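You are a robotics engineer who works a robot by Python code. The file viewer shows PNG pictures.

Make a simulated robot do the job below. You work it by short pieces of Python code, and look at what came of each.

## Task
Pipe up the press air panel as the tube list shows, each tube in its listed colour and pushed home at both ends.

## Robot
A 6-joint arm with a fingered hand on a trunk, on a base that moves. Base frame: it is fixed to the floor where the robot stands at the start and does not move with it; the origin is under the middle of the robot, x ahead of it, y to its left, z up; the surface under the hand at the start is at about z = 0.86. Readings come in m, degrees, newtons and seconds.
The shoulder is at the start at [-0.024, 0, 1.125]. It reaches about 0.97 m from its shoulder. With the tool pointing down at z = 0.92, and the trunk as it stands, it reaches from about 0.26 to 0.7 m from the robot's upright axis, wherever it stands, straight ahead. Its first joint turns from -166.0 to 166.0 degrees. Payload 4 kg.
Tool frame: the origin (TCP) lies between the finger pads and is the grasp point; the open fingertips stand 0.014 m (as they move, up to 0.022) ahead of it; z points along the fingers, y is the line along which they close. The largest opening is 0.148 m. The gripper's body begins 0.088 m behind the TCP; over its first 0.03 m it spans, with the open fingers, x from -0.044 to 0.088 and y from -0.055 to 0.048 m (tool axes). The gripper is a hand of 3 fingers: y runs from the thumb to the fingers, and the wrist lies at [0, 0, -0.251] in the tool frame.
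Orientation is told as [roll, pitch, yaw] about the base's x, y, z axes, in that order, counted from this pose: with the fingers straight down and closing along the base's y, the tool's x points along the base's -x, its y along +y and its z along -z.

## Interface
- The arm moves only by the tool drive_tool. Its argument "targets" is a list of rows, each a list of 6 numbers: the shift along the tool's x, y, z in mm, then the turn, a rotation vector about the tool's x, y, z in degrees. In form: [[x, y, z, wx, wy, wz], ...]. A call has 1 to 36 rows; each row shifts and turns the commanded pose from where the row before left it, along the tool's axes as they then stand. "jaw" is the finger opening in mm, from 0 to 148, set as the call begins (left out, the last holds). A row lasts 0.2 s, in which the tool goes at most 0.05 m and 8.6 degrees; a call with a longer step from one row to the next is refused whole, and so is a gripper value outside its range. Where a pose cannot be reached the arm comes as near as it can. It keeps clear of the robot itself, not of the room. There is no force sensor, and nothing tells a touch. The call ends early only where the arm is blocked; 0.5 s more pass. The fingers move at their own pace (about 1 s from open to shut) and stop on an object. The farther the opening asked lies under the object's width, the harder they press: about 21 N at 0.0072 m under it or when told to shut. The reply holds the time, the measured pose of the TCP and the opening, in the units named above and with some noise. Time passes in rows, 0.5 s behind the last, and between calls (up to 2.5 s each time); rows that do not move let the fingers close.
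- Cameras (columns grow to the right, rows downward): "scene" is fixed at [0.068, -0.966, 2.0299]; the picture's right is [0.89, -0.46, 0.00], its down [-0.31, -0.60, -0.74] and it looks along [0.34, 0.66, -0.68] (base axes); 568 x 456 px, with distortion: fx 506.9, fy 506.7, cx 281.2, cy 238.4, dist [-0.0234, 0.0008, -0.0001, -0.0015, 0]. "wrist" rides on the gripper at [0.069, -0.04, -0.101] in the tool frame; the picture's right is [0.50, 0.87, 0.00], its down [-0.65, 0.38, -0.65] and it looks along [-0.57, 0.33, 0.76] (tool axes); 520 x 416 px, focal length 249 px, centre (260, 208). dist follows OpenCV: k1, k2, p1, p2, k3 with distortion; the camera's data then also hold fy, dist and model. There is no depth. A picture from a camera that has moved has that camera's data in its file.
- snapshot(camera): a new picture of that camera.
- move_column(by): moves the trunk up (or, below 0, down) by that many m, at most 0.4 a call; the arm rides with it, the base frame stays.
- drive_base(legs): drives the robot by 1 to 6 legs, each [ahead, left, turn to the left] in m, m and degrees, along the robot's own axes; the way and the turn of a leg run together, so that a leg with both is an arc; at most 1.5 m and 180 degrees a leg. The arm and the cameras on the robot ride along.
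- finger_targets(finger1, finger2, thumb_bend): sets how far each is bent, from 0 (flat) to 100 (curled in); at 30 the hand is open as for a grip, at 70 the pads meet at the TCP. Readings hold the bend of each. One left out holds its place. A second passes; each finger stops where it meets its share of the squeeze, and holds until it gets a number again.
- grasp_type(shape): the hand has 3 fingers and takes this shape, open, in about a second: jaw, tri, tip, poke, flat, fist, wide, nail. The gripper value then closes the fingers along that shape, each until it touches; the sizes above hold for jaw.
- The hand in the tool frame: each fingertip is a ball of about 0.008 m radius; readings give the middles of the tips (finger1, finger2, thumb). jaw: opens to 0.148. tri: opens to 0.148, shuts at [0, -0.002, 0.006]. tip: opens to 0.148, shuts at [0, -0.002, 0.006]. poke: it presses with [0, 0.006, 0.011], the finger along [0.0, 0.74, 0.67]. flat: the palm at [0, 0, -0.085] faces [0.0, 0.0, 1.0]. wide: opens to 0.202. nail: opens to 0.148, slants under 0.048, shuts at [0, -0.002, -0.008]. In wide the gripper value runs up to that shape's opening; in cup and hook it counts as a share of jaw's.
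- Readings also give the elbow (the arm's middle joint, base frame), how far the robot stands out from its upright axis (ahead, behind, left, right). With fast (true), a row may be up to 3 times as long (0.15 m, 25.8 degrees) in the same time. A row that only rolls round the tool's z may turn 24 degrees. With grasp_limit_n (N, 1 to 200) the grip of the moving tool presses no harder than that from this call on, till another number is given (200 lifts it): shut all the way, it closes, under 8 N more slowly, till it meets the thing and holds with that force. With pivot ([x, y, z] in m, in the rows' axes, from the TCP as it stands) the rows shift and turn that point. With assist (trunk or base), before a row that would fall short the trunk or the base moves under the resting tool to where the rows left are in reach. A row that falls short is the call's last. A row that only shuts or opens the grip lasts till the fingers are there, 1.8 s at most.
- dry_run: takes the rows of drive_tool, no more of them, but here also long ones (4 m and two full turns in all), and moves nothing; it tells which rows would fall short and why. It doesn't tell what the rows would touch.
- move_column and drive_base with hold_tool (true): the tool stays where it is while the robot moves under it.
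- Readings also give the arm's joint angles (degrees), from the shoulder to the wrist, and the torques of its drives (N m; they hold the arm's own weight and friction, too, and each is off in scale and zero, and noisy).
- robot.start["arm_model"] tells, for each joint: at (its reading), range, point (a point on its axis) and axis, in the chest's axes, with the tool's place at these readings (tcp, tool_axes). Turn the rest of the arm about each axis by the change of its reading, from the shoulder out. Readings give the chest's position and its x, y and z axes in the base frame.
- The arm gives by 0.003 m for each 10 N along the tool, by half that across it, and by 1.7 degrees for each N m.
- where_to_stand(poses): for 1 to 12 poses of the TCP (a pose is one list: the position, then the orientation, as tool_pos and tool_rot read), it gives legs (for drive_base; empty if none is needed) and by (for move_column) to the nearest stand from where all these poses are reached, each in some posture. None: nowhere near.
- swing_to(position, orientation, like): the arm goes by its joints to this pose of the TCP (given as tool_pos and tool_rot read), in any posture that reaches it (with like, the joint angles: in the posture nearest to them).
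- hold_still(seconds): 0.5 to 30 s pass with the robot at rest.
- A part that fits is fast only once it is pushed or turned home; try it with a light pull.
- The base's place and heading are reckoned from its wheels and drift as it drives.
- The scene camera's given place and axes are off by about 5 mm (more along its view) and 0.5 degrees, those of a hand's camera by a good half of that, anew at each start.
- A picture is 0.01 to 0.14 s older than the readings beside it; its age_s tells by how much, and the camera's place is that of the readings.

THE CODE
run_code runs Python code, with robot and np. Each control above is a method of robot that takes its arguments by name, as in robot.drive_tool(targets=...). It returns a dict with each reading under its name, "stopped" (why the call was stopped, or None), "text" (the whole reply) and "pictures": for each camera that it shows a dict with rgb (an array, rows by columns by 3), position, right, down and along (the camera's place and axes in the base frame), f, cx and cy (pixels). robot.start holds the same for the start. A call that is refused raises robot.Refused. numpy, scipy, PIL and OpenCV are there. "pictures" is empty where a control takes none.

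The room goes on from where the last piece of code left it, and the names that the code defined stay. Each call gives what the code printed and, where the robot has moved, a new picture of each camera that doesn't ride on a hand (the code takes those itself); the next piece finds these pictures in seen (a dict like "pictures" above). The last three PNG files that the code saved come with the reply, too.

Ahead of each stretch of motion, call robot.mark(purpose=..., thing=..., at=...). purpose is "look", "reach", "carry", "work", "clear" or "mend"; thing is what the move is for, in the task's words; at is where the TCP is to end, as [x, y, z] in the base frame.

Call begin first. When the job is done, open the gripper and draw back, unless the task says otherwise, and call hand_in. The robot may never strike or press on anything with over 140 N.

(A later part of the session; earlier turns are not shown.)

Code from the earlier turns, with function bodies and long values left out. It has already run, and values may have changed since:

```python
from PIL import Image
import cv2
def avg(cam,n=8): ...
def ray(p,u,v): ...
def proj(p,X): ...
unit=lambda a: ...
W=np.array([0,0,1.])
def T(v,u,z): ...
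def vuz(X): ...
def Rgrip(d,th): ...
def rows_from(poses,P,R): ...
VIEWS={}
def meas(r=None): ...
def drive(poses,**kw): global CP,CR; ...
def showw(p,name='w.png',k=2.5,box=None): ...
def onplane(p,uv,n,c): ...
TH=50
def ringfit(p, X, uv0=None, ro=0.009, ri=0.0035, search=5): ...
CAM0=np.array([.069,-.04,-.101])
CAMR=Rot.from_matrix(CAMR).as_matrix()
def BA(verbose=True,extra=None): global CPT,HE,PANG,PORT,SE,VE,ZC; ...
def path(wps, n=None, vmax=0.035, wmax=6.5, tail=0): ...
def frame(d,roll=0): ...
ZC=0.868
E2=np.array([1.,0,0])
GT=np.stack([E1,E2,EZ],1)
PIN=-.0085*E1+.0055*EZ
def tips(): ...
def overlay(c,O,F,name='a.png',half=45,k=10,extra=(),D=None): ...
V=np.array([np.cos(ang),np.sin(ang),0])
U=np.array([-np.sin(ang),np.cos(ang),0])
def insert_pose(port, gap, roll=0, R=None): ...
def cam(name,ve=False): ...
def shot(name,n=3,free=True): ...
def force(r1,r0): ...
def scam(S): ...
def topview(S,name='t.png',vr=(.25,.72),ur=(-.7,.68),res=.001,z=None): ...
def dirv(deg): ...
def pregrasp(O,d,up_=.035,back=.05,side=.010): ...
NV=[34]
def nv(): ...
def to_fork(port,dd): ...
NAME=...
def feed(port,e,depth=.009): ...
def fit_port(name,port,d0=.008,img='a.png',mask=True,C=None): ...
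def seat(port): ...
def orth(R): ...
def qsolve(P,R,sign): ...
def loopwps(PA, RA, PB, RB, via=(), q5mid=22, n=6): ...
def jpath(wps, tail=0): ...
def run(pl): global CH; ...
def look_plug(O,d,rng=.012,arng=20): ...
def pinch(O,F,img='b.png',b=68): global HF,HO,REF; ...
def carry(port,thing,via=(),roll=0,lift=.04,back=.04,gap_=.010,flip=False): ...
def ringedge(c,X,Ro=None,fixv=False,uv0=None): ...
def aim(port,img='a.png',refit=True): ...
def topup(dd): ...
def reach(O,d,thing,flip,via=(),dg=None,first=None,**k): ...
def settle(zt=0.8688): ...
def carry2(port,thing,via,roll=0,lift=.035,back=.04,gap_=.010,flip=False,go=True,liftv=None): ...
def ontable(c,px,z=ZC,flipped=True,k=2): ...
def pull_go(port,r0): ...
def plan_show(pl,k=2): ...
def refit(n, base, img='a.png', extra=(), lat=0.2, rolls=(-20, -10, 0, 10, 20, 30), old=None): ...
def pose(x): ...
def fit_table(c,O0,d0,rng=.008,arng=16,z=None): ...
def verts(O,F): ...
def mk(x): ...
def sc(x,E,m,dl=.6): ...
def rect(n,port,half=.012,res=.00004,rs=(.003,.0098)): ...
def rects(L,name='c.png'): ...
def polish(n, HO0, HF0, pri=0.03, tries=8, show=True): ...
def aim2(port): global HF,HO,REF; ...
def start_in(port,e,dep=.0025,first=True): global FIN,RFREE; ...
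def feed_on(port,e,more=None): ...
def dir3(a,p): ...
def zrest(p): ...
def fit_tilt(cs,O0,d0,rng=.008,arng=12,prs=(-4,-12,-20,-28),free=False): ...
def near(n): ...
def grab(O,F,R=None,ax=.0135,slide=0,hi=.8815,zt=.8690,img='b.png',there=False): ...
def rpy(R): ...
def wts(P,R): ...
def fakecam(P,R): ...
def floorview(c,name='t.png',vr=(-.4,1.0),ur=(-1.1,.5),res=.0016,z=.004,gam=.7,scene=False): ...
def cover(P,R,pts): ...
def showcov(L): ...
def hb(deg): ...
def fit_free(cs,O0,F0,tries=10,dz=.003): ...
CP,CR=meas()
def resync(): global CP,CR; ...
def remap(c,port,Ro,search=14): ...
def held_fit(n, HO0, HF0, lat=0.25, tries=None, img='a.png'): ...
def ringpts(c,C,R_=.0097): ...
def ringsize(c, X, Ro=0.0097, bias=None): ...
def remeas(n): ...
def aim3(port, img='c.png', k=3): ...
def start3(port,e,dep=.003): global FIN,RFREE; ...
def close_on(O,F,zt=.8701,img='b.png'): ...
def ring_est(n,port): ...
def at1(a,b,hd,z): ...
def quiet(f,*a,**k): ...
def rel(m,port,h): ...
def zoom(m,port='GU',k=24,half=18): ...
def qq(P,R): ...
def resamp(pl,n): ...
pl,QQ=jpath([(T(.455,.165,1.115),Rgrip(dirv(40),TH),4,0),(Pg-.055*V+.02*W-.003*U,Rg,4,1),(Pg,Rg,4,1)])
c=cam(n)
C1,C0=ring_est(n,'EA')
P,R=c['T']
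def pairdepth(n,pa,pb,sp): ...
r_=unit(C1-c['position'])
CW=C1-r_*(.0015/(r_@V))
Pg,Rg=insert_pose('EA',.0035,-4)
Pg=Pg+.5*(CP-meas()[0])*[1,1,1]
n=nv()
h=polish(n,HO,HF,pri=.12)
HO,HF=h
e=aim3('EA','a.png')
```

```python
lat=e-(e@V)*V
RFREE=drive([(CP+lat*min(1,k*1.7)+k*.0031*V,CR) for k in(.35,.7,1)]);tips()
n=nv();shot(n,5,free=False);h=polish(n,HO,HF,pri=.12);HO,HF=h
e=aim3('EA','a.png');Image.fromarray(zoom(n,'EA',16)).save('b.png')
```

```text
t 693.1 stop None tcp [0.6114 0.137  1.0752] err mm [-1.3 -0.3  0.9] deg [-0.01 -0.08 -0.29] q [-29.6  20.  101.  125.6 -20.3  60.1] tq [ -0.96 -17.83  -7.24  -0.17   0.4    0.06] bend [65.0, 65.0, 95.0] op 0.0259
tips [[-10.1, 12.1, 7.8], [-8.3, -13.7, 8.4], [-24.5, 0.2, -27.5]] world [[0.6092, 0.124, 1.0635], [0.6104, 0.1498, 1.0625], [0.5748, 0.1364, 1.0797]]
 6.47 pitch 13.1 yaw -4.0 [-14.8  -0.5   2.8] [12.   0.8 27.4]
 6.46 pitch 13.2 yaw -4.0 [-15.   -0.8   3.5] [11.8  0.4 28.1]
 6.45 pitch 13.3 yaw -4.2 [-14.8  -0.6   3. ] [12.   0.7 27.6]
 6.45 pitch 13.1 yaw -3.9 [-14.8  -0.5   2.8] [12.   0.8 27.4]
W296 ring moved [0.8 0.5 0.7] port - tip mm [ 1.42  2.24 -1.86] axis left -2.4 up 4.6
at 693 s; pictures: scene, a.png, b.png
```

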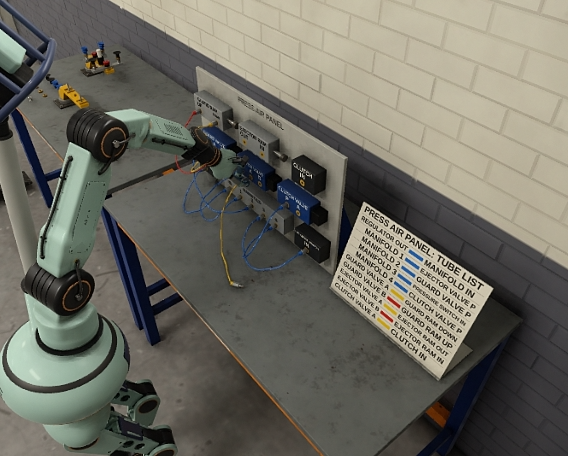

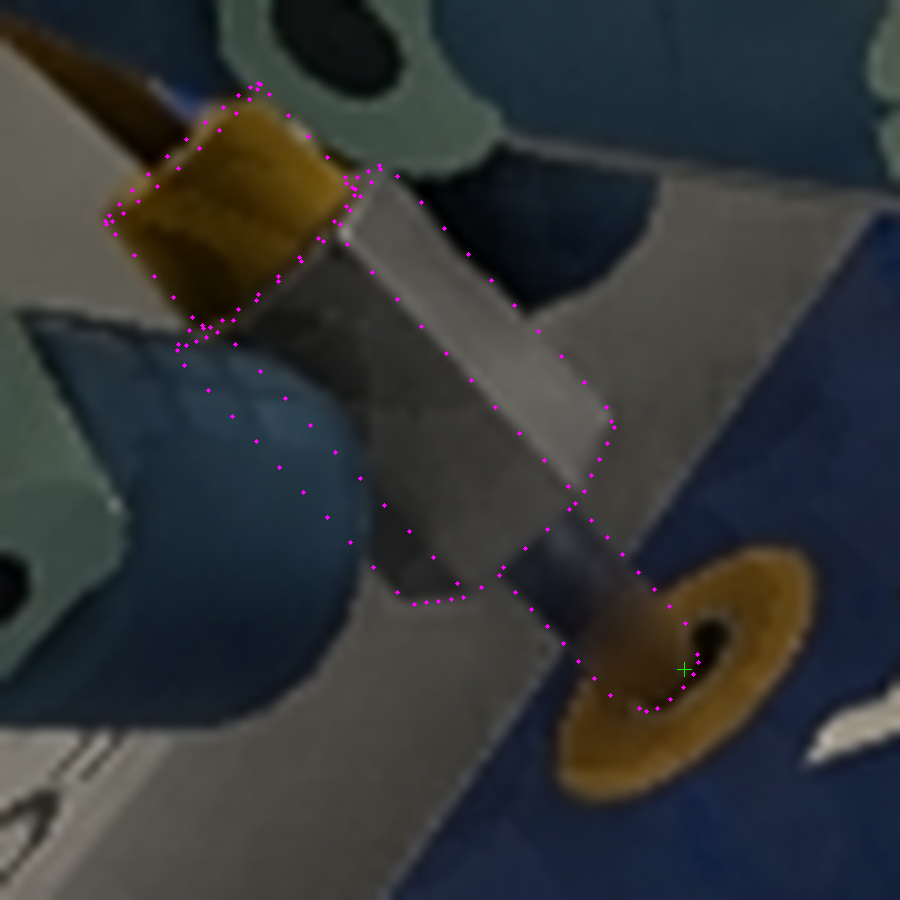

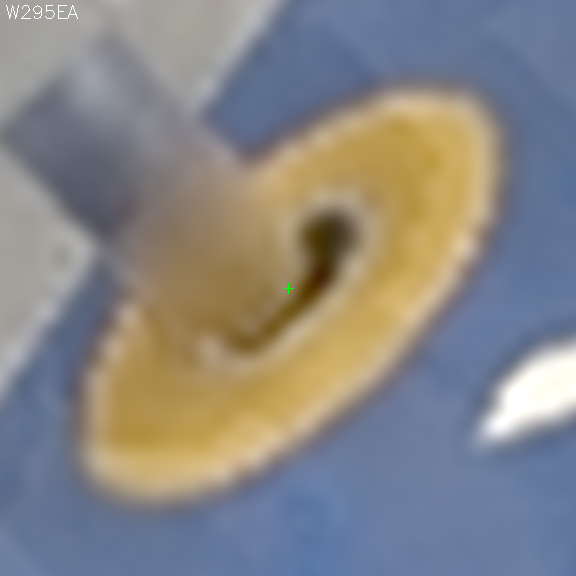

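```python
ring_est(n,'EA');pairdepth(n,'EA','EB',.048)
RFREE=drive([(CP+k*(.0026*U-.0014*W+.0002*V),CR) for k in(.6,1)]);tips()
n=nv();shot(n,5,free=False);h=polish(n,HO,HF,pri=.12);HO,HF=h
ring_est(n,'EA');pairdepth(n,'EA','EB',.048)
e=aim3('EA','a.png');Image.fromarray(zoom(n,'EA',16)).save('b.png')
```

```text
los [ 0.44  0.41 -0.8 ] plane [-0.  -0.2  2.1] size [0.8 0.5 0.5] free blur 0.40 [ 2.4  2.  -2.4] 108
spacing [ 0.   48.26  0.89] -> ring [-0.4 -0.6  2.8]
t 693.9 stop None tcp [0.6124 0.1385 1.0723] err mm [-0.4 -1.4 -0.6] deg [-0.01 -0.08 -0.29] q [-29.9  20.3 100.8 125.1 -20.5  60.7] tq [ -0.73 -17.51  -7.35  -0.09   0.37   0.06] bend [65.0, 65.0, 95.0] op 0.0259
tips [[-10.1, 12.1, 7.8], [-8.3, -13.7, 8.4], [-24.5, 0.2, -27.5]] world [[0.6102, 0.1255, 1.0606], [0.6115, 0.1513, 1.0596], [0.5758, 0.1379, 1.0768]]
 6.55 pitch 13.1 yaw -4.1 [-14.9  -0.9   3.5] [11.6  0.4 28.1]
 6.55 pitch 13.1 yaw -4.2 [-14.9  -0.9   3.5] [11.7  0.4 28.1]
 6.55 pitch 13.1 yaw -4.1 [-14.9  -0.9   3.5] [11.7  0.5 28.1]
 6.55 pitch 13.2 yaw -4.1 [-14.9  -0.9   3.5] [11.7  0.4 28.1]
los [ 0.44  0.39 -0.81] plane [-0.  -1.4  1.7] size [ 1.  -0.4 -0.2] free blur 0.47 [ 3.1  1.5 -4.2] 112
spacing [ 0.   47.97  0.76] -> ring [ 0.  -1.3  1.6]
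W298 ring moved [ 0.8 -0.6  0.1] port - tip mm [ 0.62 -1.09  0.16] axis left -2.7 up 4.9
at 694 s; pictures: scene, a.png, b.png
```

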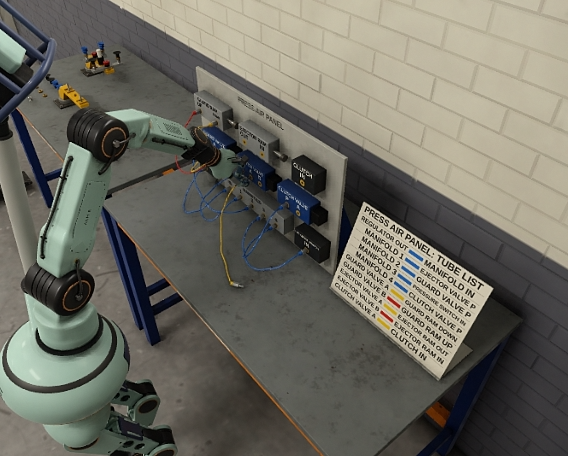

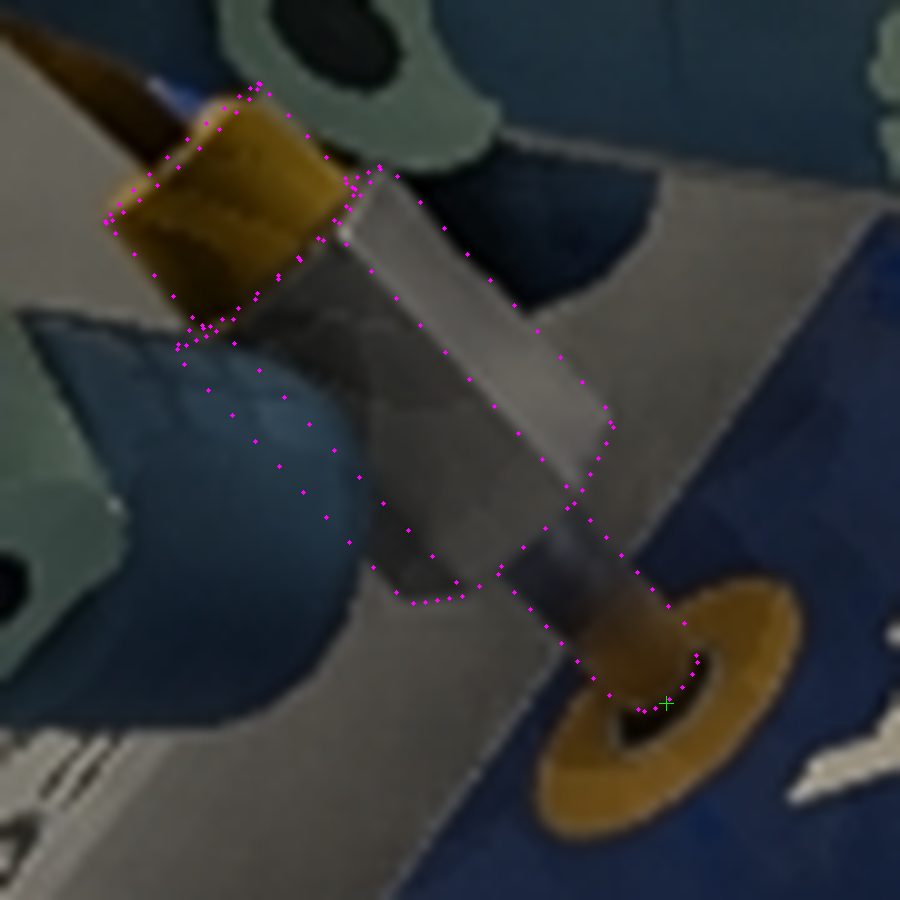

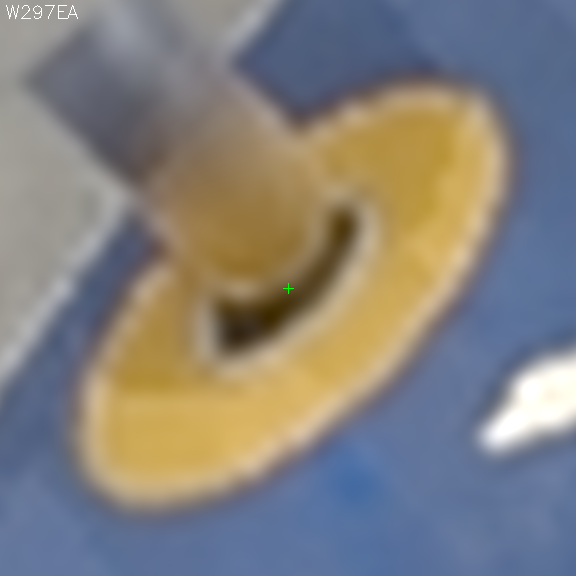

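```python
r=drive([(CP-.0013*U+.0001*W+.0004*V,CR),(CP-.0014*U+.0017*V,CR),(CP-.0013*U-.0002*W+.0034*V,CR)]);print('force',np.round(force(r,RFREE),1));tips()
n=nv();shot(n,5,free=False);h=polish(n,HO,HF,pri=.12)
e=aim3('EA','a.png');Image.fromarray(zoom(n,'EA',16)).save('b.png')
```

```text
t 694.9 stop None tcp [0.6151 0.1377 1.0721] err mm [-1.1 -0.9 -0.6] deg [-0.01 -0.08 -0.29] q [-29.6  20.8 100.  126.2 -20.4  59.4] tq [ -0.67 -17.95  -8.02  -0.26   0.49   0.05] bend [65.0, 65.0, 96.0] op 0.0255
force [ 1.2 -0.1  0.7]
tips [[-10.1, 12.1, 7.8], [-8.8, -13.7, 7.7], [-24.5, 0.2, -27.5]] world [[0.6129, 0.1247, 1.0604], [0.6133, 0.1505, 1.0596], [0.5785, 0.1371, 1.0766]]
 6.17 pitch 16.4 yaw -4.1 [-14.3  -0.5   3.3] [12.2  0.7 25.9]
 6.16 pitch 16.3 yaw -4.0 [-14.3  -0.4   3.1] [12.2  0.8 25.8]
 6.16 pitch 16.3 yaw -3.9 [-14.3  -0.5   3.2] [12.2  0.7 25.9]
 6.15 pitch 16.4 yaw -4.0 [-14.3  -0.6   3.3] [12.2  0.7 25.9]
W300 ring moved [-0.4  0.4  0. ] port - tip mm [-3.16  0.84 -0.04] axis left -2.7 up 4.8
at 695 s; pictures: scene, a.png, b.png
```

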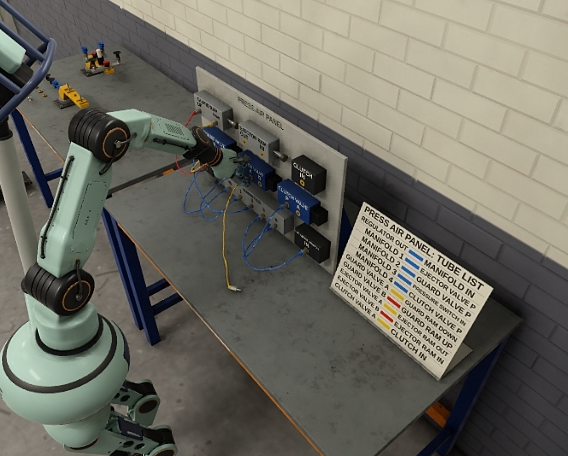

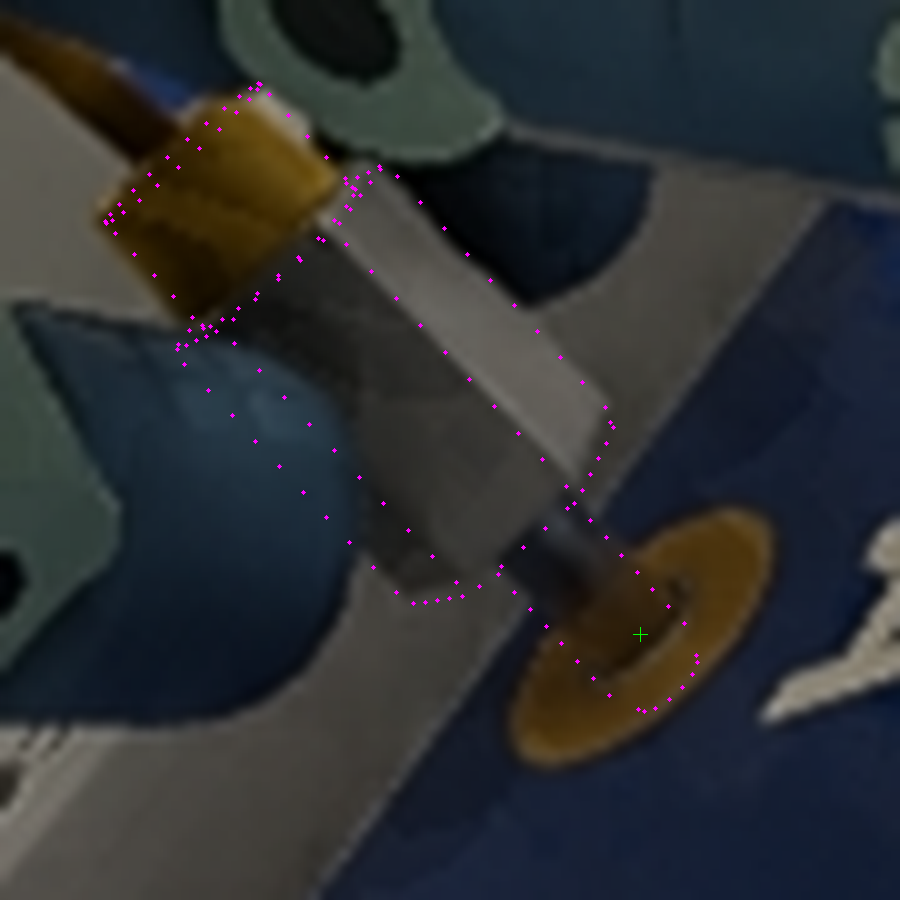

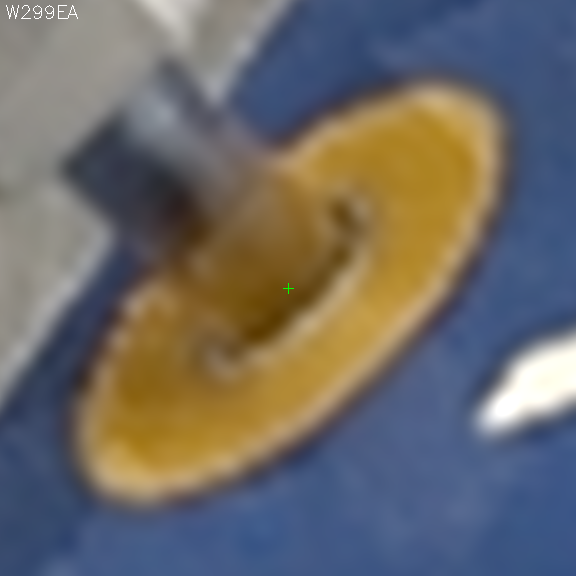

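```python
HO,HF=h;REF=n
fit_port(n,'EA',img='c.png')
r=drive([(CP+a*.0048*V+b*(.0036*W-.0009*U),CR) for a,b in((.2,.45),(.55,.85),(1,1))]);print('force',np.round(force(r,RFREE),1));tips()
n=nv();shot(n,4,free=False);dd=fit_port(n,'EA')[0]
```

```text
W299 shoulder off face 11.5 mm roll,pitch,yaw [ 2.3 -6.  -1.1] score 6.62 pinch in plug [-14.6  -0.9   4.6] ring-map [-0.   0.7 -0.7]
t 696.4 stop None tcp [0.6218 0.1369 1.0774] err mm [ 0.7 -0.8  1.1] deg [-0.01  0.02 -0.1 ] q [-29.4  21.   98.9 128.5 -20.9  56.9] tq [ -0.11 -18.27  -8.63  -0.45   0.77   0.11] bend [65.0, 64.0, 96.0] op 0.025
force [ 4.1 -0.3  0.5]
tips [[-11.5, 11.8, 7.9], [-10.1, -13.9, 8.2], [-24.5, 0.2, -27.5]] world [[0.6186, 0.1241, 1.0647], [0.6193, 0.1498, 1.0637], [0.5852, 0.1362, 1.082]]
W301 shoulder off face 7.6 mm roll,pitch,yaw [ 4.3  1.1 -0.7] score 6.81 pinch in plug [-14.1   0.5   1.4] ring-map [ 0.  -1.2  3. ]
at 696 s; pictures: scene, c.png, a.png
```

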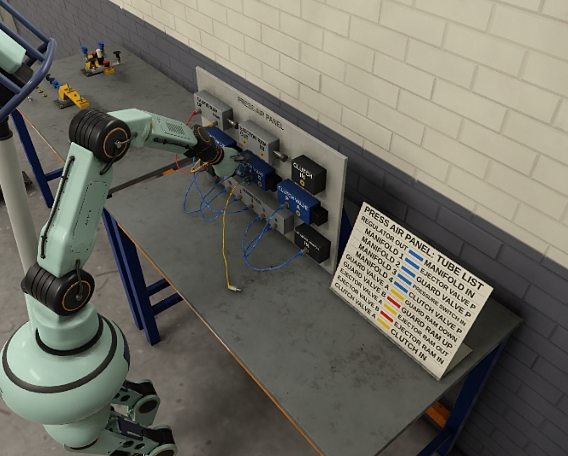

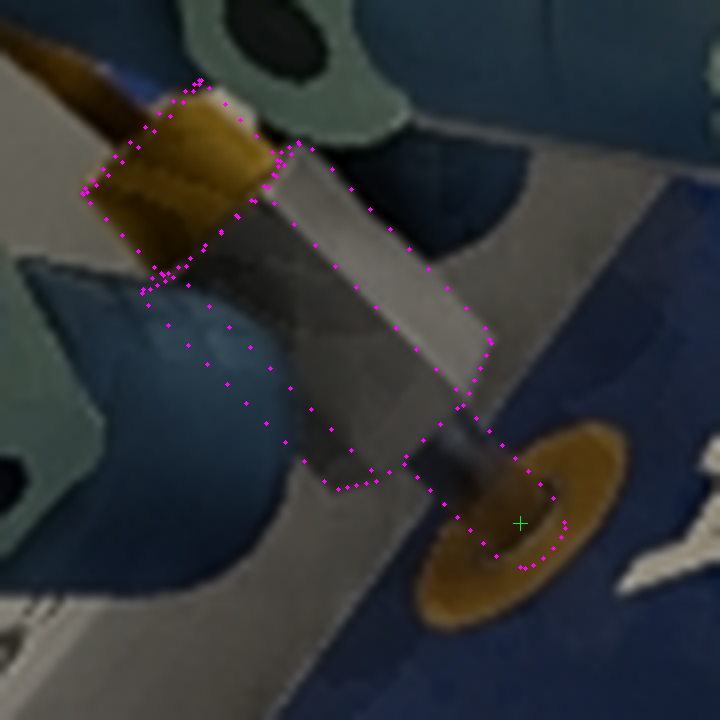

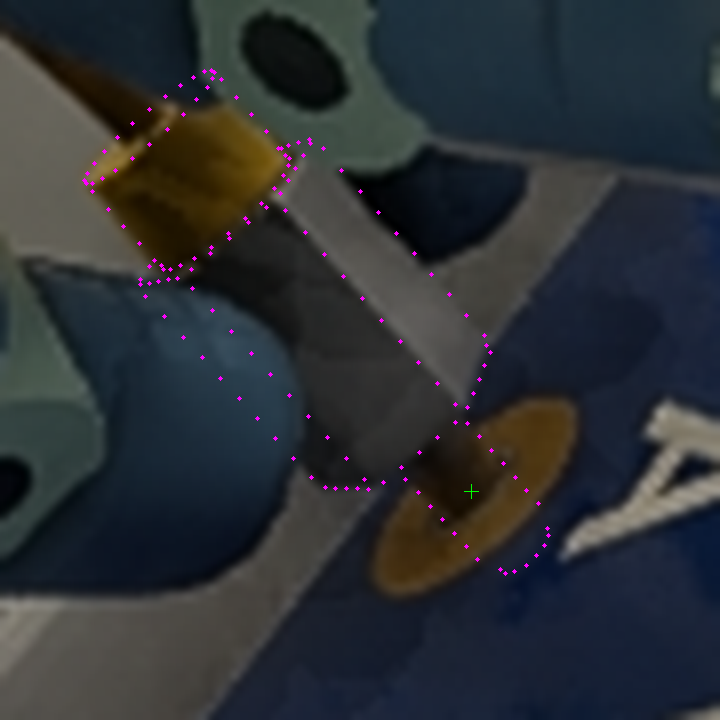

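```python
PORT['EA']=PORT['EA']+.0012*W
S=seat('EA')
```

```text
t 697.7 stop None tcp [0.6199 0.1359 1.0764] err mm [-1.1 -1.8  0.1] deg [-0.01 -0.08 -0.29] q [-29.4  21.   98.9 128.2 -20.8  57.1] tq [ -0.86 -18.43  -7.16  -0.17   0.4    0.07] bend [62.0, 62.0, 96.0] op 0.0257
tips [[-11.3, 18.6, 5.9], [-11.2, -18.7, 5.6], [-24.5, 0.2, -27.5]] world [[0.6157, 0.1165, 1.0658], [0.6149, 0.1537, 1.0636], [0.5834, 0.1353, 1.0809]]
W302 shoulder off face 7.5 mm roll,pitch,yaw [ 1.6 -6.1 -0.5] score 6.34 pinch in plug [-15.3  -1.4   7. ] ring-map [-0.  -0.1 -0.1]
to fork [-26.5   0.9  -9.6]
t 698.7 stop None tcp [0.5952 0.1378 1.0663] err mm [ 0.6 -0.8 -0.4] deg [ 0.1  -0.18 -0.19] q [-30.3  18.8 104.8 119.  -19.4  67.4] tq [ -0.58 -16.9   -7.13  -0.1    0.22   0.06] bend [62.0, 62.0, 95.0] op 0.0262
t 699.8 stop None tcp [0.5948 0.1375 1.066 ] err mm [ 0.3 -1.1 -0.7] deg [-0.01  0.02 -0.2 ] q [-30.3  18.8 104.8 119.2 -19.5  67.2] tq [ -0.84 -17.83  -6.95  -0.28   0.48   0.13] bend [68.0, 68.0, 96.0] op 0.0256
tips [[-4.4, 9.2, 6.5], [-5.1, -9.5, 7.0], [-24.5, 0.2, -27.5]] world [[0.596, 0.1279, 1.0589], [0.5954, 0.1464, 1.0567], [0.5583, 0.1369, 1.0706]]
W303 shoulder off face 8.1 mm roll,pitch,yaw [ 1.7 -3.7 -1.4] score 6.27 pinch in plug [-35.8  -1.    0.3] ring-map [-0.   0.2  0.4]
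t 701.2 stop None tcp [0.6032 0.1375 1.065 ] err mm [-6.  -1.1 -1.7] deg [-0.11  0.22 -0.22] q [-30.   20.1 102.6 122.6 -20.   63.6] tq [  0.51 -18.81 -12.79  -1.1    1.71   0.09] bend [69.0, 70.0, 99.0] op 0.0286
push 14.7 mm, force [14.7  1.1  1.3]
tips [[-3.3, 9.5, 6.7], [-1.6, -8.6, 7.7], [-24.9, -0.4, -30.0]] world [[0.6053, 0.1275, 1.0585], [0.6069, 0.1457, 1.0576], [0.5647, 0.1375, 1.0713]]
W304 shoulder off face 0.0 mm roll,pitch,yaw [ 0.8 -1.4 -1.2] score 6.50 pinch in plug [-33.9  -1.   -0.9] ring-map [-0.  -0.4 -0.6]
t 702.4 stop None tcp [0.6007 0.1367 1.0658] err mm [ 3.4 -1.9 -0.9] deg [ 0.09 -0.08 -0.29] q [-30.2  19.1 104.2 119.9 -19.5  66.6] tq [ -1.79 -17.73  -5.6   -0.11   0.11   0.09] bend [68.0, 68.0, 98.0] op 0.0274
pull [-4.5  0.5  1.7]
t 703.5 stop None tcp [0.5967 0.1385 1.067 ] err mm [-0.6 -0.1  0.3] deg [ 0.09 -0.08 -0.29] q [-30.3  19.  104.4 119.7 -19.5  66.7] tq [ -0.78 -17.28  -6.94  -0.16   0.29   0.06] bend [62.0, 62.0, 96.0] op 0.0295
tips [[-10.9, 19.7, 6.2], [-11.2, -19.8, 6.2], [-24.0, 0.5, -32.0]] world [[0.5929, 0.118, 1.0565], [0.592, 0.1573, 1.0537], [0.5575, 0.1378, 1.0752]]
W305 shoulder off face 0.1 mm roll,pitch,yaw [ 0.9 -2.6 -2.5] score 6.10 pinch in plug [-46.9  -2.   -4.6] ring-map [-0.  -0.3  0.8]
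at 703 s; pictures: scene, b.png, a.png, t.png
```

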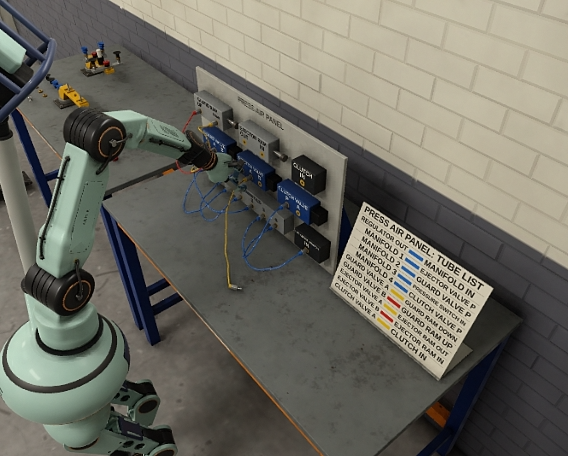

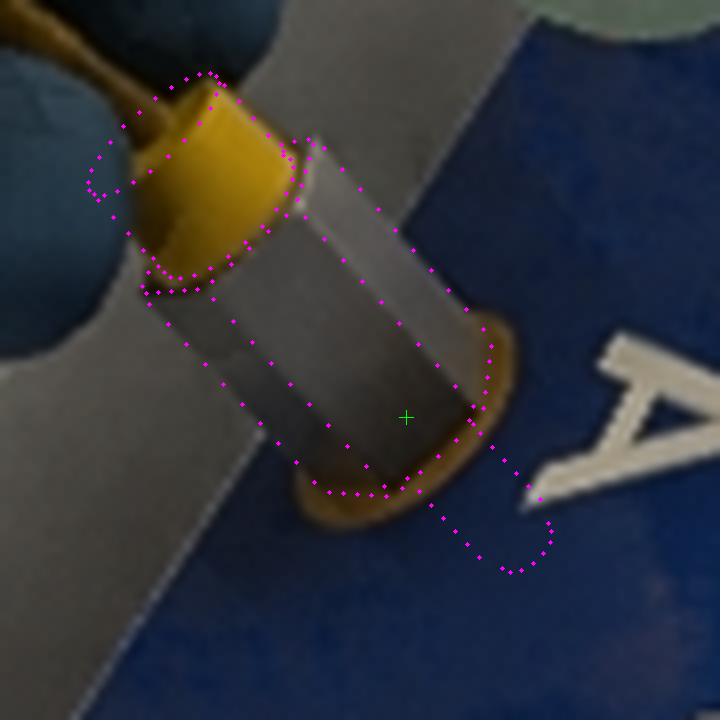

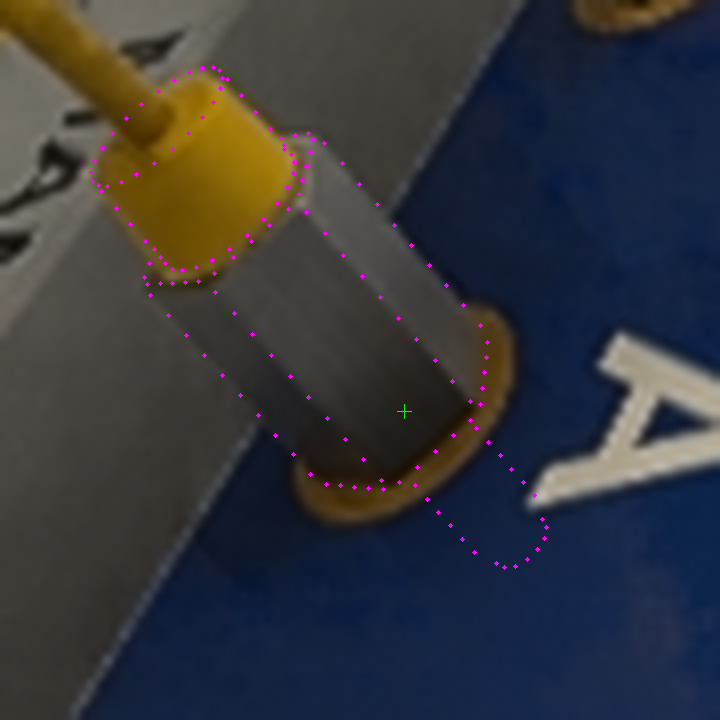

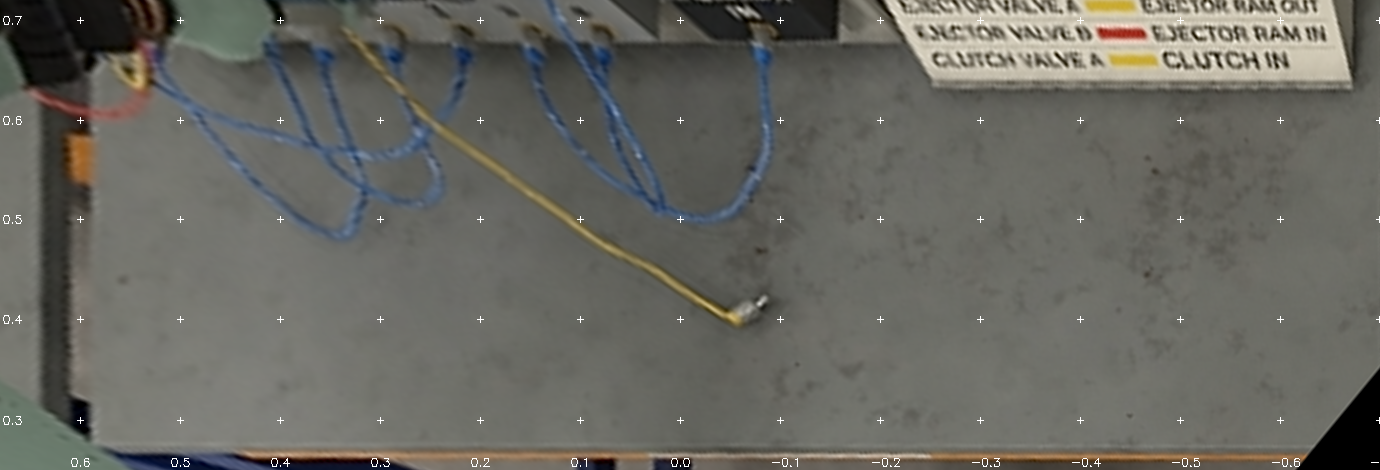

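```python
S=avg('scene',8);topview(S,'t.png',vr=(.36,.48),ur=(-.14,.02),res=.00016)
def plug_px(O,d,up_,back,side):
    Pn,Rn=pregrasp(O,d,up_,back,side);c=dict(cam('W276'));Rc=Rn@CAMR;c.update(position=Pn+Rn@CAM0,right=Rc[:,0],down=Rc[:,1],along=Rc[:,2])
    return (np.array([519,415])-proj(c,np.array([O+.014*d,O,O-.028*d])))*2
OL=T(.417,-.080,ZC);dL=dirv(-50)
im=np.clip(cam('W276')['rgb'],0,255).astype(np.uint8)[::-1,::-1];im=cv2.resize(im,(1040,832)).copy()
for k,(a,b,s) in enumerate(((.034,.04,.008),(.05,.04,.0),(.05,.03,-.005),(.06,.05,.0),(.05,.02,-.015),(.04,.02,-.01))):
    p=plug_px(OL,dL,a,b,s).astype(int);cv2.polylines(im,[p],False,(255,0,255),2);cv2.putText(im,str(k),tuple(int(x) for x in p[0]),0,.7,(255,255,0),2)
Image.fromarray(im).save('a.png')
print(qq(*pregrasp(OL,dL,.05,.03,0)),np.round(E2@GT,2))
```

```text
[[-29, 25, 141, -106, 51, -11], [-29, 25, 141, 74, -51, 169]] [0. 1. 0.]
at 703 s; pictures: t.png, a.png
```

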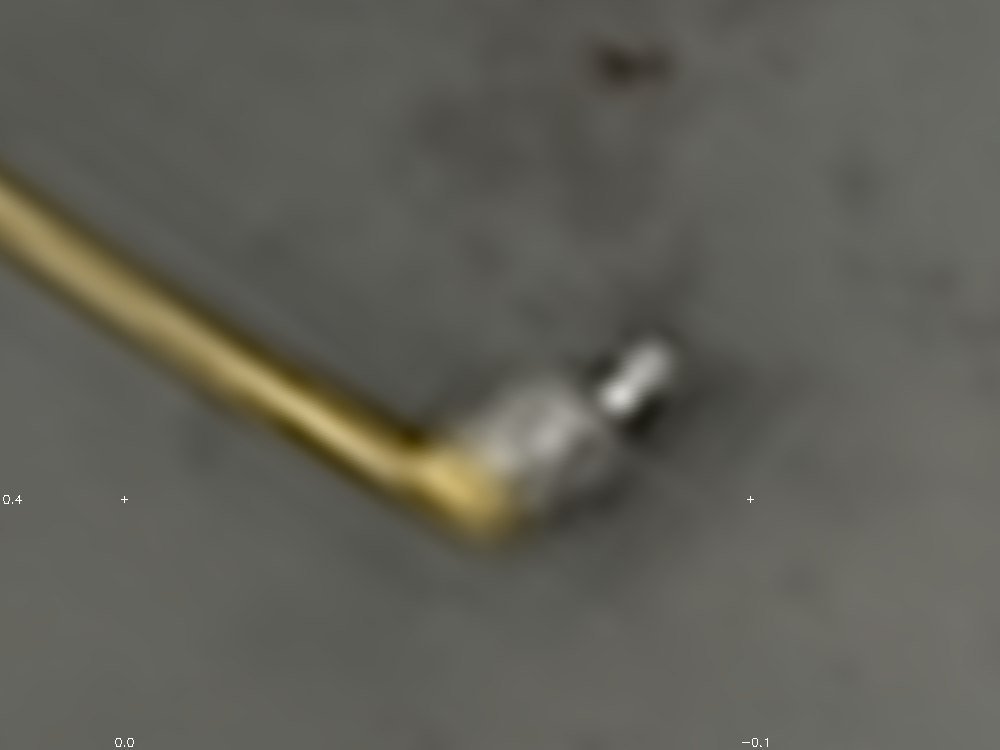

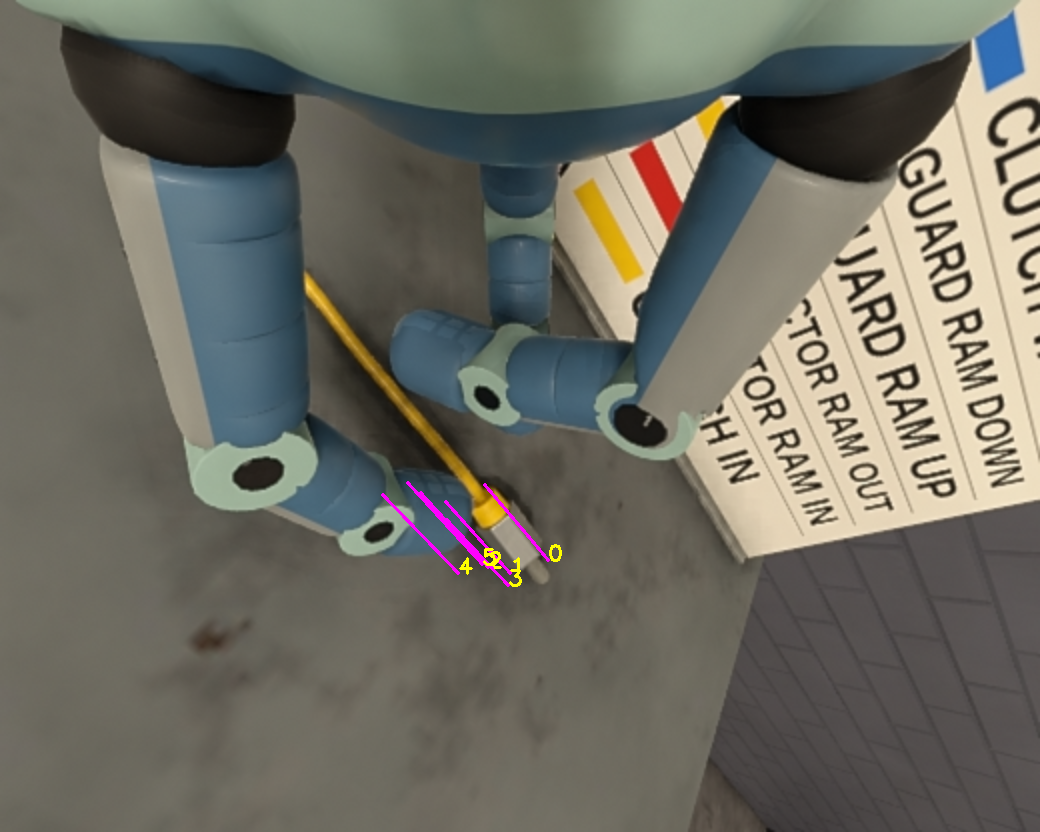

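```python
OL=T(.415,-.078,ZC)
for hd in(-45,-52,-60):
    d=dirv(hd);R=Rgrip(d,TH);Pg=OL-.011*d-R@PIN;Pg[2]=.881
    print(hd,'grasp',qq(Pg,R),'pre',qq(*pregrasp(OL,d,.05,.035,.022)),'pre2',qq(*pregrasp(OL,d,.055,.015,.03)))
im=np.clip(cam('W276')['rgb'],0,255).astype(np.uint8)[::-1,::-1];im=cv2.resize(im,(1040,832)).copy()
for k,(a,b,s) in enumerate(((.05,.035,.022),(.055,.015,.03),(.045,.02,.022),(.07,.02,.04))):
    p=plug_px(OL,dL,a,b,s).astype(int);cv2.polylines(im,[p],False,(255,0,255),2);cv2.putText(im,str(k),tuple(int(x) for x in p[0]),0,.7,(255,255,0),2)
Image.fromarray(im[300:700,300:700]).resize((800,800)).save('a.png')
```

```text
-45 grasp [[-23, 33, 140, -123, 52, -2], [-23, 33, 140, 57, -52, 178]] pre [[-27, 23, 148, -117, 52, -5], [-27, 23, 148, 63, -52, 175]] pre2 [[-23, 22, 147, -121, 50, -6], [-23, 22, 147, 59, -50, 174]]
-52 grasp [[-25, 34, 136, -112, 52, -6], [-25, 34, 136, 68, -52, 174]] pre [[-30, 24, 144, -105, 52, -9], [-30, 24, 144, 75, -52, 171]] pre2 [[-26, 23, 144, -108, 51, -10], [-26, 23, 144, 72, -51, 170]]
-60 grasp [[-26, 35, 131, -100, 52, -10], [-26, 35, 131, 80, -52, 170]] pre [[-32, 26, 138, -92, 53, -13], [-32, 26, 138, 88, -53, 167]] pre2 [[-28, 24, 139, -95, 52, -14], [-28, 24, 139, 85, -52, 166]]
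at 703 s; pictures: a.png
```

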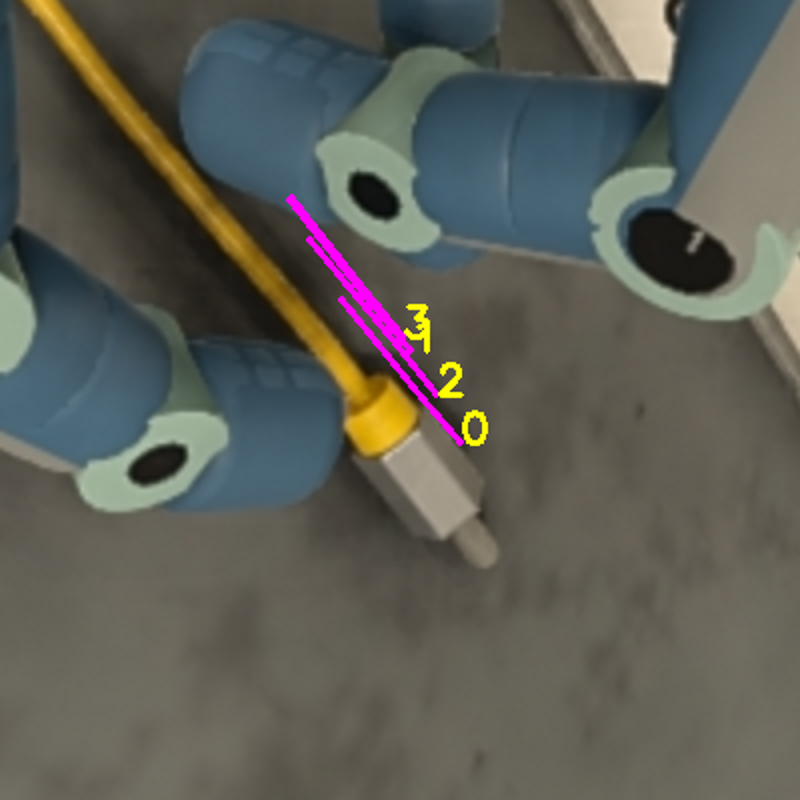

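```python
for th in(40,45,50,55,60):
  for hd in(-52,-58):
    d=dirv(hd);R=Rgrip(d,th);Pg=OL-.011*d-R@PIN;Pg[2]=.881
    print(th,hd,qq(Pg,R)[1],qq(Pg+.05*W-.03*d+.02*(R@E2),R)[1])
d=dirv(-54)
for th in(50,55):
    R=Rgrip(d,th);Pg=OL-.011*d-R@PIN;Pg[2]=.881
    pl,QQ=jpath([(CP+.04*W-.015*V,CR,2,1),(T(.46,.07,1.12),None,2,1),(Pg+.05*W-.03*d+.02*(R@E2),R,3,1),(Pg,R,3,1)])
    print(robot.dry_run(targets=rows_from(pl[:36],CP,CR))['text'])
```

```text
40 -52 [-20, 29, 134, 72, -38, 164] [-23, 18, 141, 81, -38, 157]
40 -58 [-21, 30, 132, 82, -39, 161] [-25, 19, 138, 90, -41, 155]
45 -52 [-22, 31, 135, 69, -45, 170] [-26, 21, 142, 77, -45, 164]
45 -58 [-24, 32, 132, 79, -45, 167] [-28, 22, 138, 87, -46, 161]
50 -52 [-25, 34, 136, 68, -52, 174] [-29, 24, 143, 75, -51, 170]
50 -58 [-26, 35, 133, 77, -52, 171] [-30, 25, 139, 84, -52, 167]
55 -52 [-27, 37, 136, 68, -58, 178] [-31, 27, 143, 74, -58, 175]
55 -58 [-28, 38, 132, 76, -58, 175] [-33, 28, 139, 83, -58, 171]
60 -52 [-28, 40, 136, 68, -64, -179] [-33, 31, 143, 73, -64, 179]
60 -58 [-30, 41, 132, 76, -63, 178] [-35, 31, 139, 82, -64, 175]
rows 20 q min [-35.  -1. 105.  71. -51.  60.] max [-25.  34. 141. 127. -20. 173.] end [-25.  34. 135.  71. -51. 173.] pitch [49. 49. 48. 46. 43. 40. 40.]
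every row is in reach
fingertips at the last pose, as now bent (base frame): [[0.4, 0.004, 0.869], [0.426, 0.033, 0.869], [0.385, 0.043, 0.883]]
rows 20 q min [-36.  -0. 105.  71. -58.  60.] max [-27.  37. 141. 127. -20. 177.] end [-27.  37. 135.  71. -58. 177.] pitch [49. 49. 48. 45. 39. 35. 35.]
would fall short: row 17, 20 (row 17: joint 6 at its end (1 is at the shoulder); short by 0.009 m and 1.0 degrees; another posture of the arm reaches the last pose; with assist the robot looks for a place from which the rows are in reach)
fingertips at the last pose, as now bent (base frame): [[0.401, 0.004, 0.869], [0.427, 0.033, 0.869], [0.385, 0.044, 0.88]]
at 703 s; pictures: scene
```

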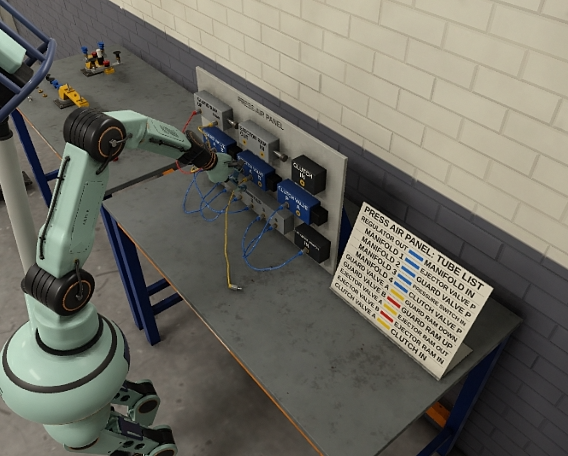

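```python
d=dirv(-55);R=Rgrip(d,45);Pn=OL-.014*d-R@PIN+.05*W-.033*d+.021*(R@E2)
pl,QQ=jpath([(CP+.04*W-.015*V,CR,2,1),(T(.47,.09,1.13),None,2,1),(T(.395,-.03,1.02),None,2,1),(Pn,R,3,1)]);plan_show(pl,2)
robot.mark(purpose='reach',thing='yellow tube, second end',at=[float(x) for x in Pn])
r=run(pl)
O,F=look_plug(OL,dirv(-53));print(np.round(vuz(O),4),np.round(vuz(F[:,0]),3))
c=cam('W%d'%NV[0]);O,F=fit_free(c,O,F,tries=8);overlay(c,O,F,'a.png',k=8)
```

```text
rows 17 q min [-34.  -2. 105.  82. -46.  60.] max [-28.  22. 141. 127. -20. 164.] end [-28.  22. 141.  82. -46. 164.] pitch [49. 49. 48. 48. 46. 45.]
[0.594 0.139 1.076] wrist [0.428 0.148 1.264] cam [0.559 0.076 1.183] dir 1 pitch -9
[0.58  0.137 1.1  ] wrist [0.415 0.147 1.289] cam [0.545 0.074 1.207] dir 0 pitch -9
[0.537 0.119 1.116] wrist [0.373 0.141 1.305] cam [0.494 0.057 1.221] dir -6 pitch -9
[0.479 0.091 1.124] wrist [0.315 0.13  1.309] cam [0.424 0.032 1.224] dir -15 pitch -8
[0.444 0.048 1.092] wrist [0.29  0.117 1.278] cam [ 0.378 -0.     1.191] dir -26 pitch -8
[0.415 0.002 1.049] wrist [0.278 0.102 1.234] cam [ 0.34  -0.031  1.149] dir -38 pitch -7
[ 0.392 -0.032  1.006] wrist [0.271 0.092 1.188] cam [ 0.313 -0.051  1.105] dir -47 pitch -6
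[ 0.38  -0.045  0.96 ] wrist [0.272 0.093 1.14 ] cam [ 0.3   -0.055  1.06 ] dir -52 pitch -6
[ 0.372 -0.053  0.928] wrist [0.27  0.092 1.105] cam [ 0.291 -0.058  1.027] dir -55 pitch -5
[ 0.372 -0.053  0.928] wrist [0.27  0.092 1.105] cam [ 0.291 -0.058  1.027] dir -55 pitch -5
t 707.3 stop None tcp [ 0.3727 -0.0545  0.9282] err mm [ 0.6 -1.2  0.6] deg [0.08 0.06 0.31] q [-27.8  21.6 140.6  81.8 -45.6 163.5] tq [ -0.6  -12.97  -2.99   0.02  -0.61   0.05] bend [62.0, 62.0, 96.0] op 0.0266
plug [ 0.4154 -0.0801  0.8677] dir -59.5 roll 45.9 score 7.21
[ 0.4154 -0.0801  0.8677] [ 0.508 -0.861  0.   ]
6.94 [ 0.4166 -0.0802  0.866 ] centre z 0.8661 dir -59.3 pitch -0.4
6.94 [ 0.4168 -0.0802  0.8658] centre z 0.8658 dir -59.3 pitch -0.3
6.94 [ 0.4168 -0.0802  0.8658] centre z 0.8658 dir -59.4 pitch -0.3
6.94 [ 0.4166 -0.0802  0.866 ] centre z 0.8660 dir -59.2 pitch -0.4
6.94 [ 0.417  -0.0803  0.8656] centre z 0.8656 dir -59.3 pitch -0.3
at 707 s; pictures: scene, w.png, a.png
```

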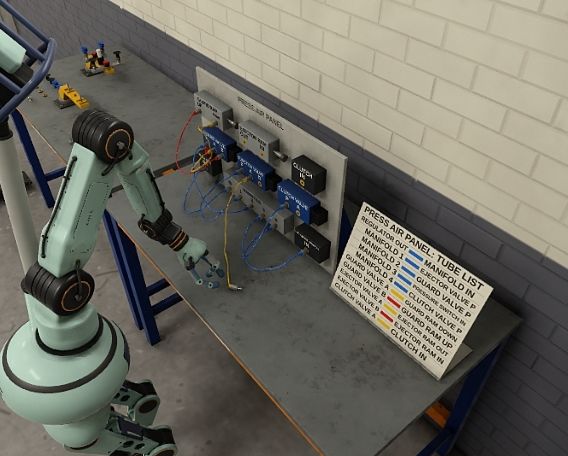

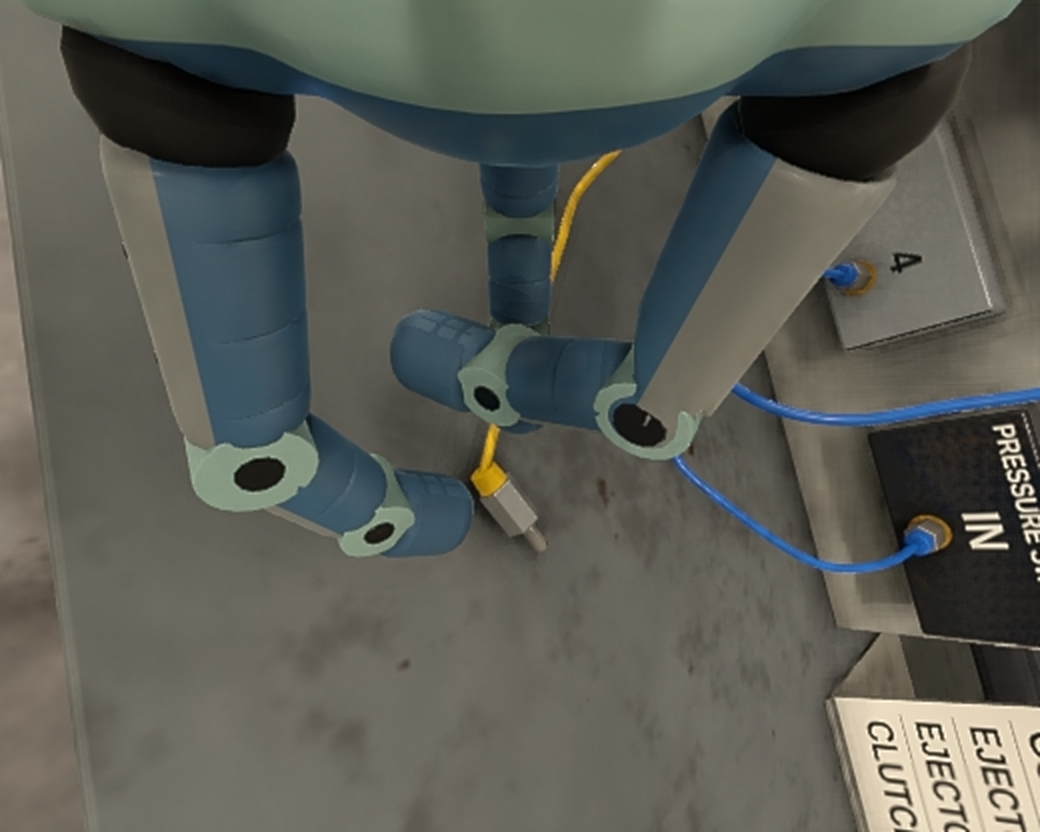

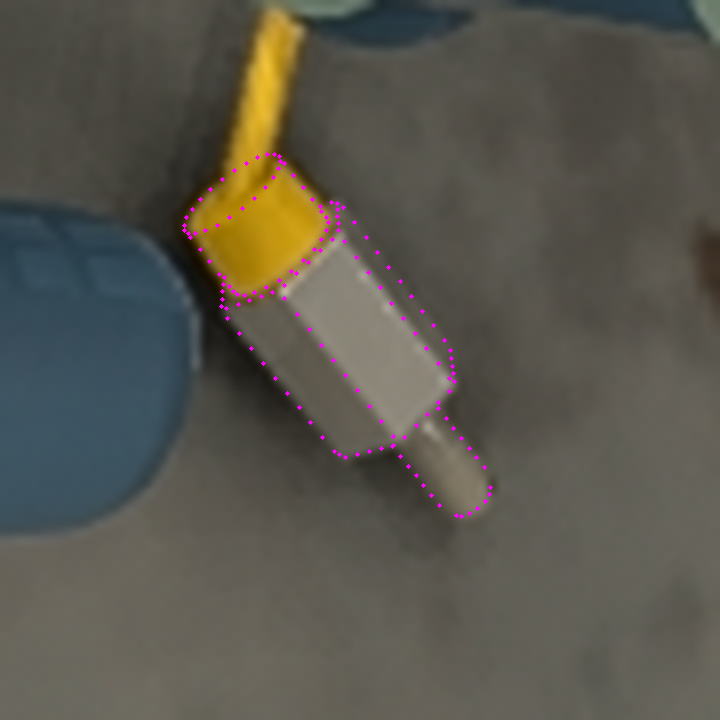

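```python
S=avg('scene',6);cs=scam(S);im=S['rgb'];yl=(im[...,0]+im[...,1])/2-im[...,2]
pts=[]
for y in range(215,289):
    seg=yl[y,215:236];k=np.argmax(seg)
    if seg[k]>35 and 0<k<20: w=np.clip(seg[k-1:k+2]-15,0,None);pts.append((215+k-1+(w@np.arange(3))/w.sum(),y))
pts=np.array(pts);d=unit(F[:,0]*[1,1,0]);Fd=frame(d)
for px in((487,465),(493,432),(555,270),(570,205),(590,175),(618,152)):
    r1=unit(ray(c,519-(px[0]-.5)/2,415-(px[1]-.5)/2));best=[]
    for p in pts:
        r2=unit(ray(cs,*p));A=np.stack([r1,-r2],1);t=np.linalg.lstsq(A,cs['position']-c['position'],rcond=None)[0];X1=c['position']+t[0]*r1;X2=cs['position']+t[1]*r2;best.append((np.linalg.norm(X1-X2),X1))
    e_,X=min(best,key=lambda t:t[0]);print(px,round(e_*1000,1),np.round(vuz(X),3),'in plug frame',np.round((X-O)@Fd*1000))
print(np.round(vuz(onplane(cs,np.array([236.,289.5]),W,ZC)),3))
Image.fromarray(np.clip(S['rgb'],0,255).astype(np.uint8)[190:310,170:280]).resize((880,960),Image.BICUBIC).save('a.png')
```

```text
(487, 465) 0.7 [ 0.401 -0.055  0.872] in plug frame [-30.  -0.   6.]
(493, 432) 1.1 [ 0.405 -0.043  0.875] in plug frame [-38.   9.  10.]
(555, 270) 1.1 [0.445 0.02  0.889] in plug frame [-71.  75.  23.]
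(570, 205) 1.5 [0.459 0.049 0.893] in plug frame [-89. 102.  27.]
(590, 175) 0.4 [0.462 0.056 0.905] in plug frame [-94. 109.  39.]
(618, 152) 2.2 [0.471 0.062 0.915] in plug frame [-95. 120.  49.]
[ 0.408 -0.08   0.868]
at 707 s; pictures: a.png
```

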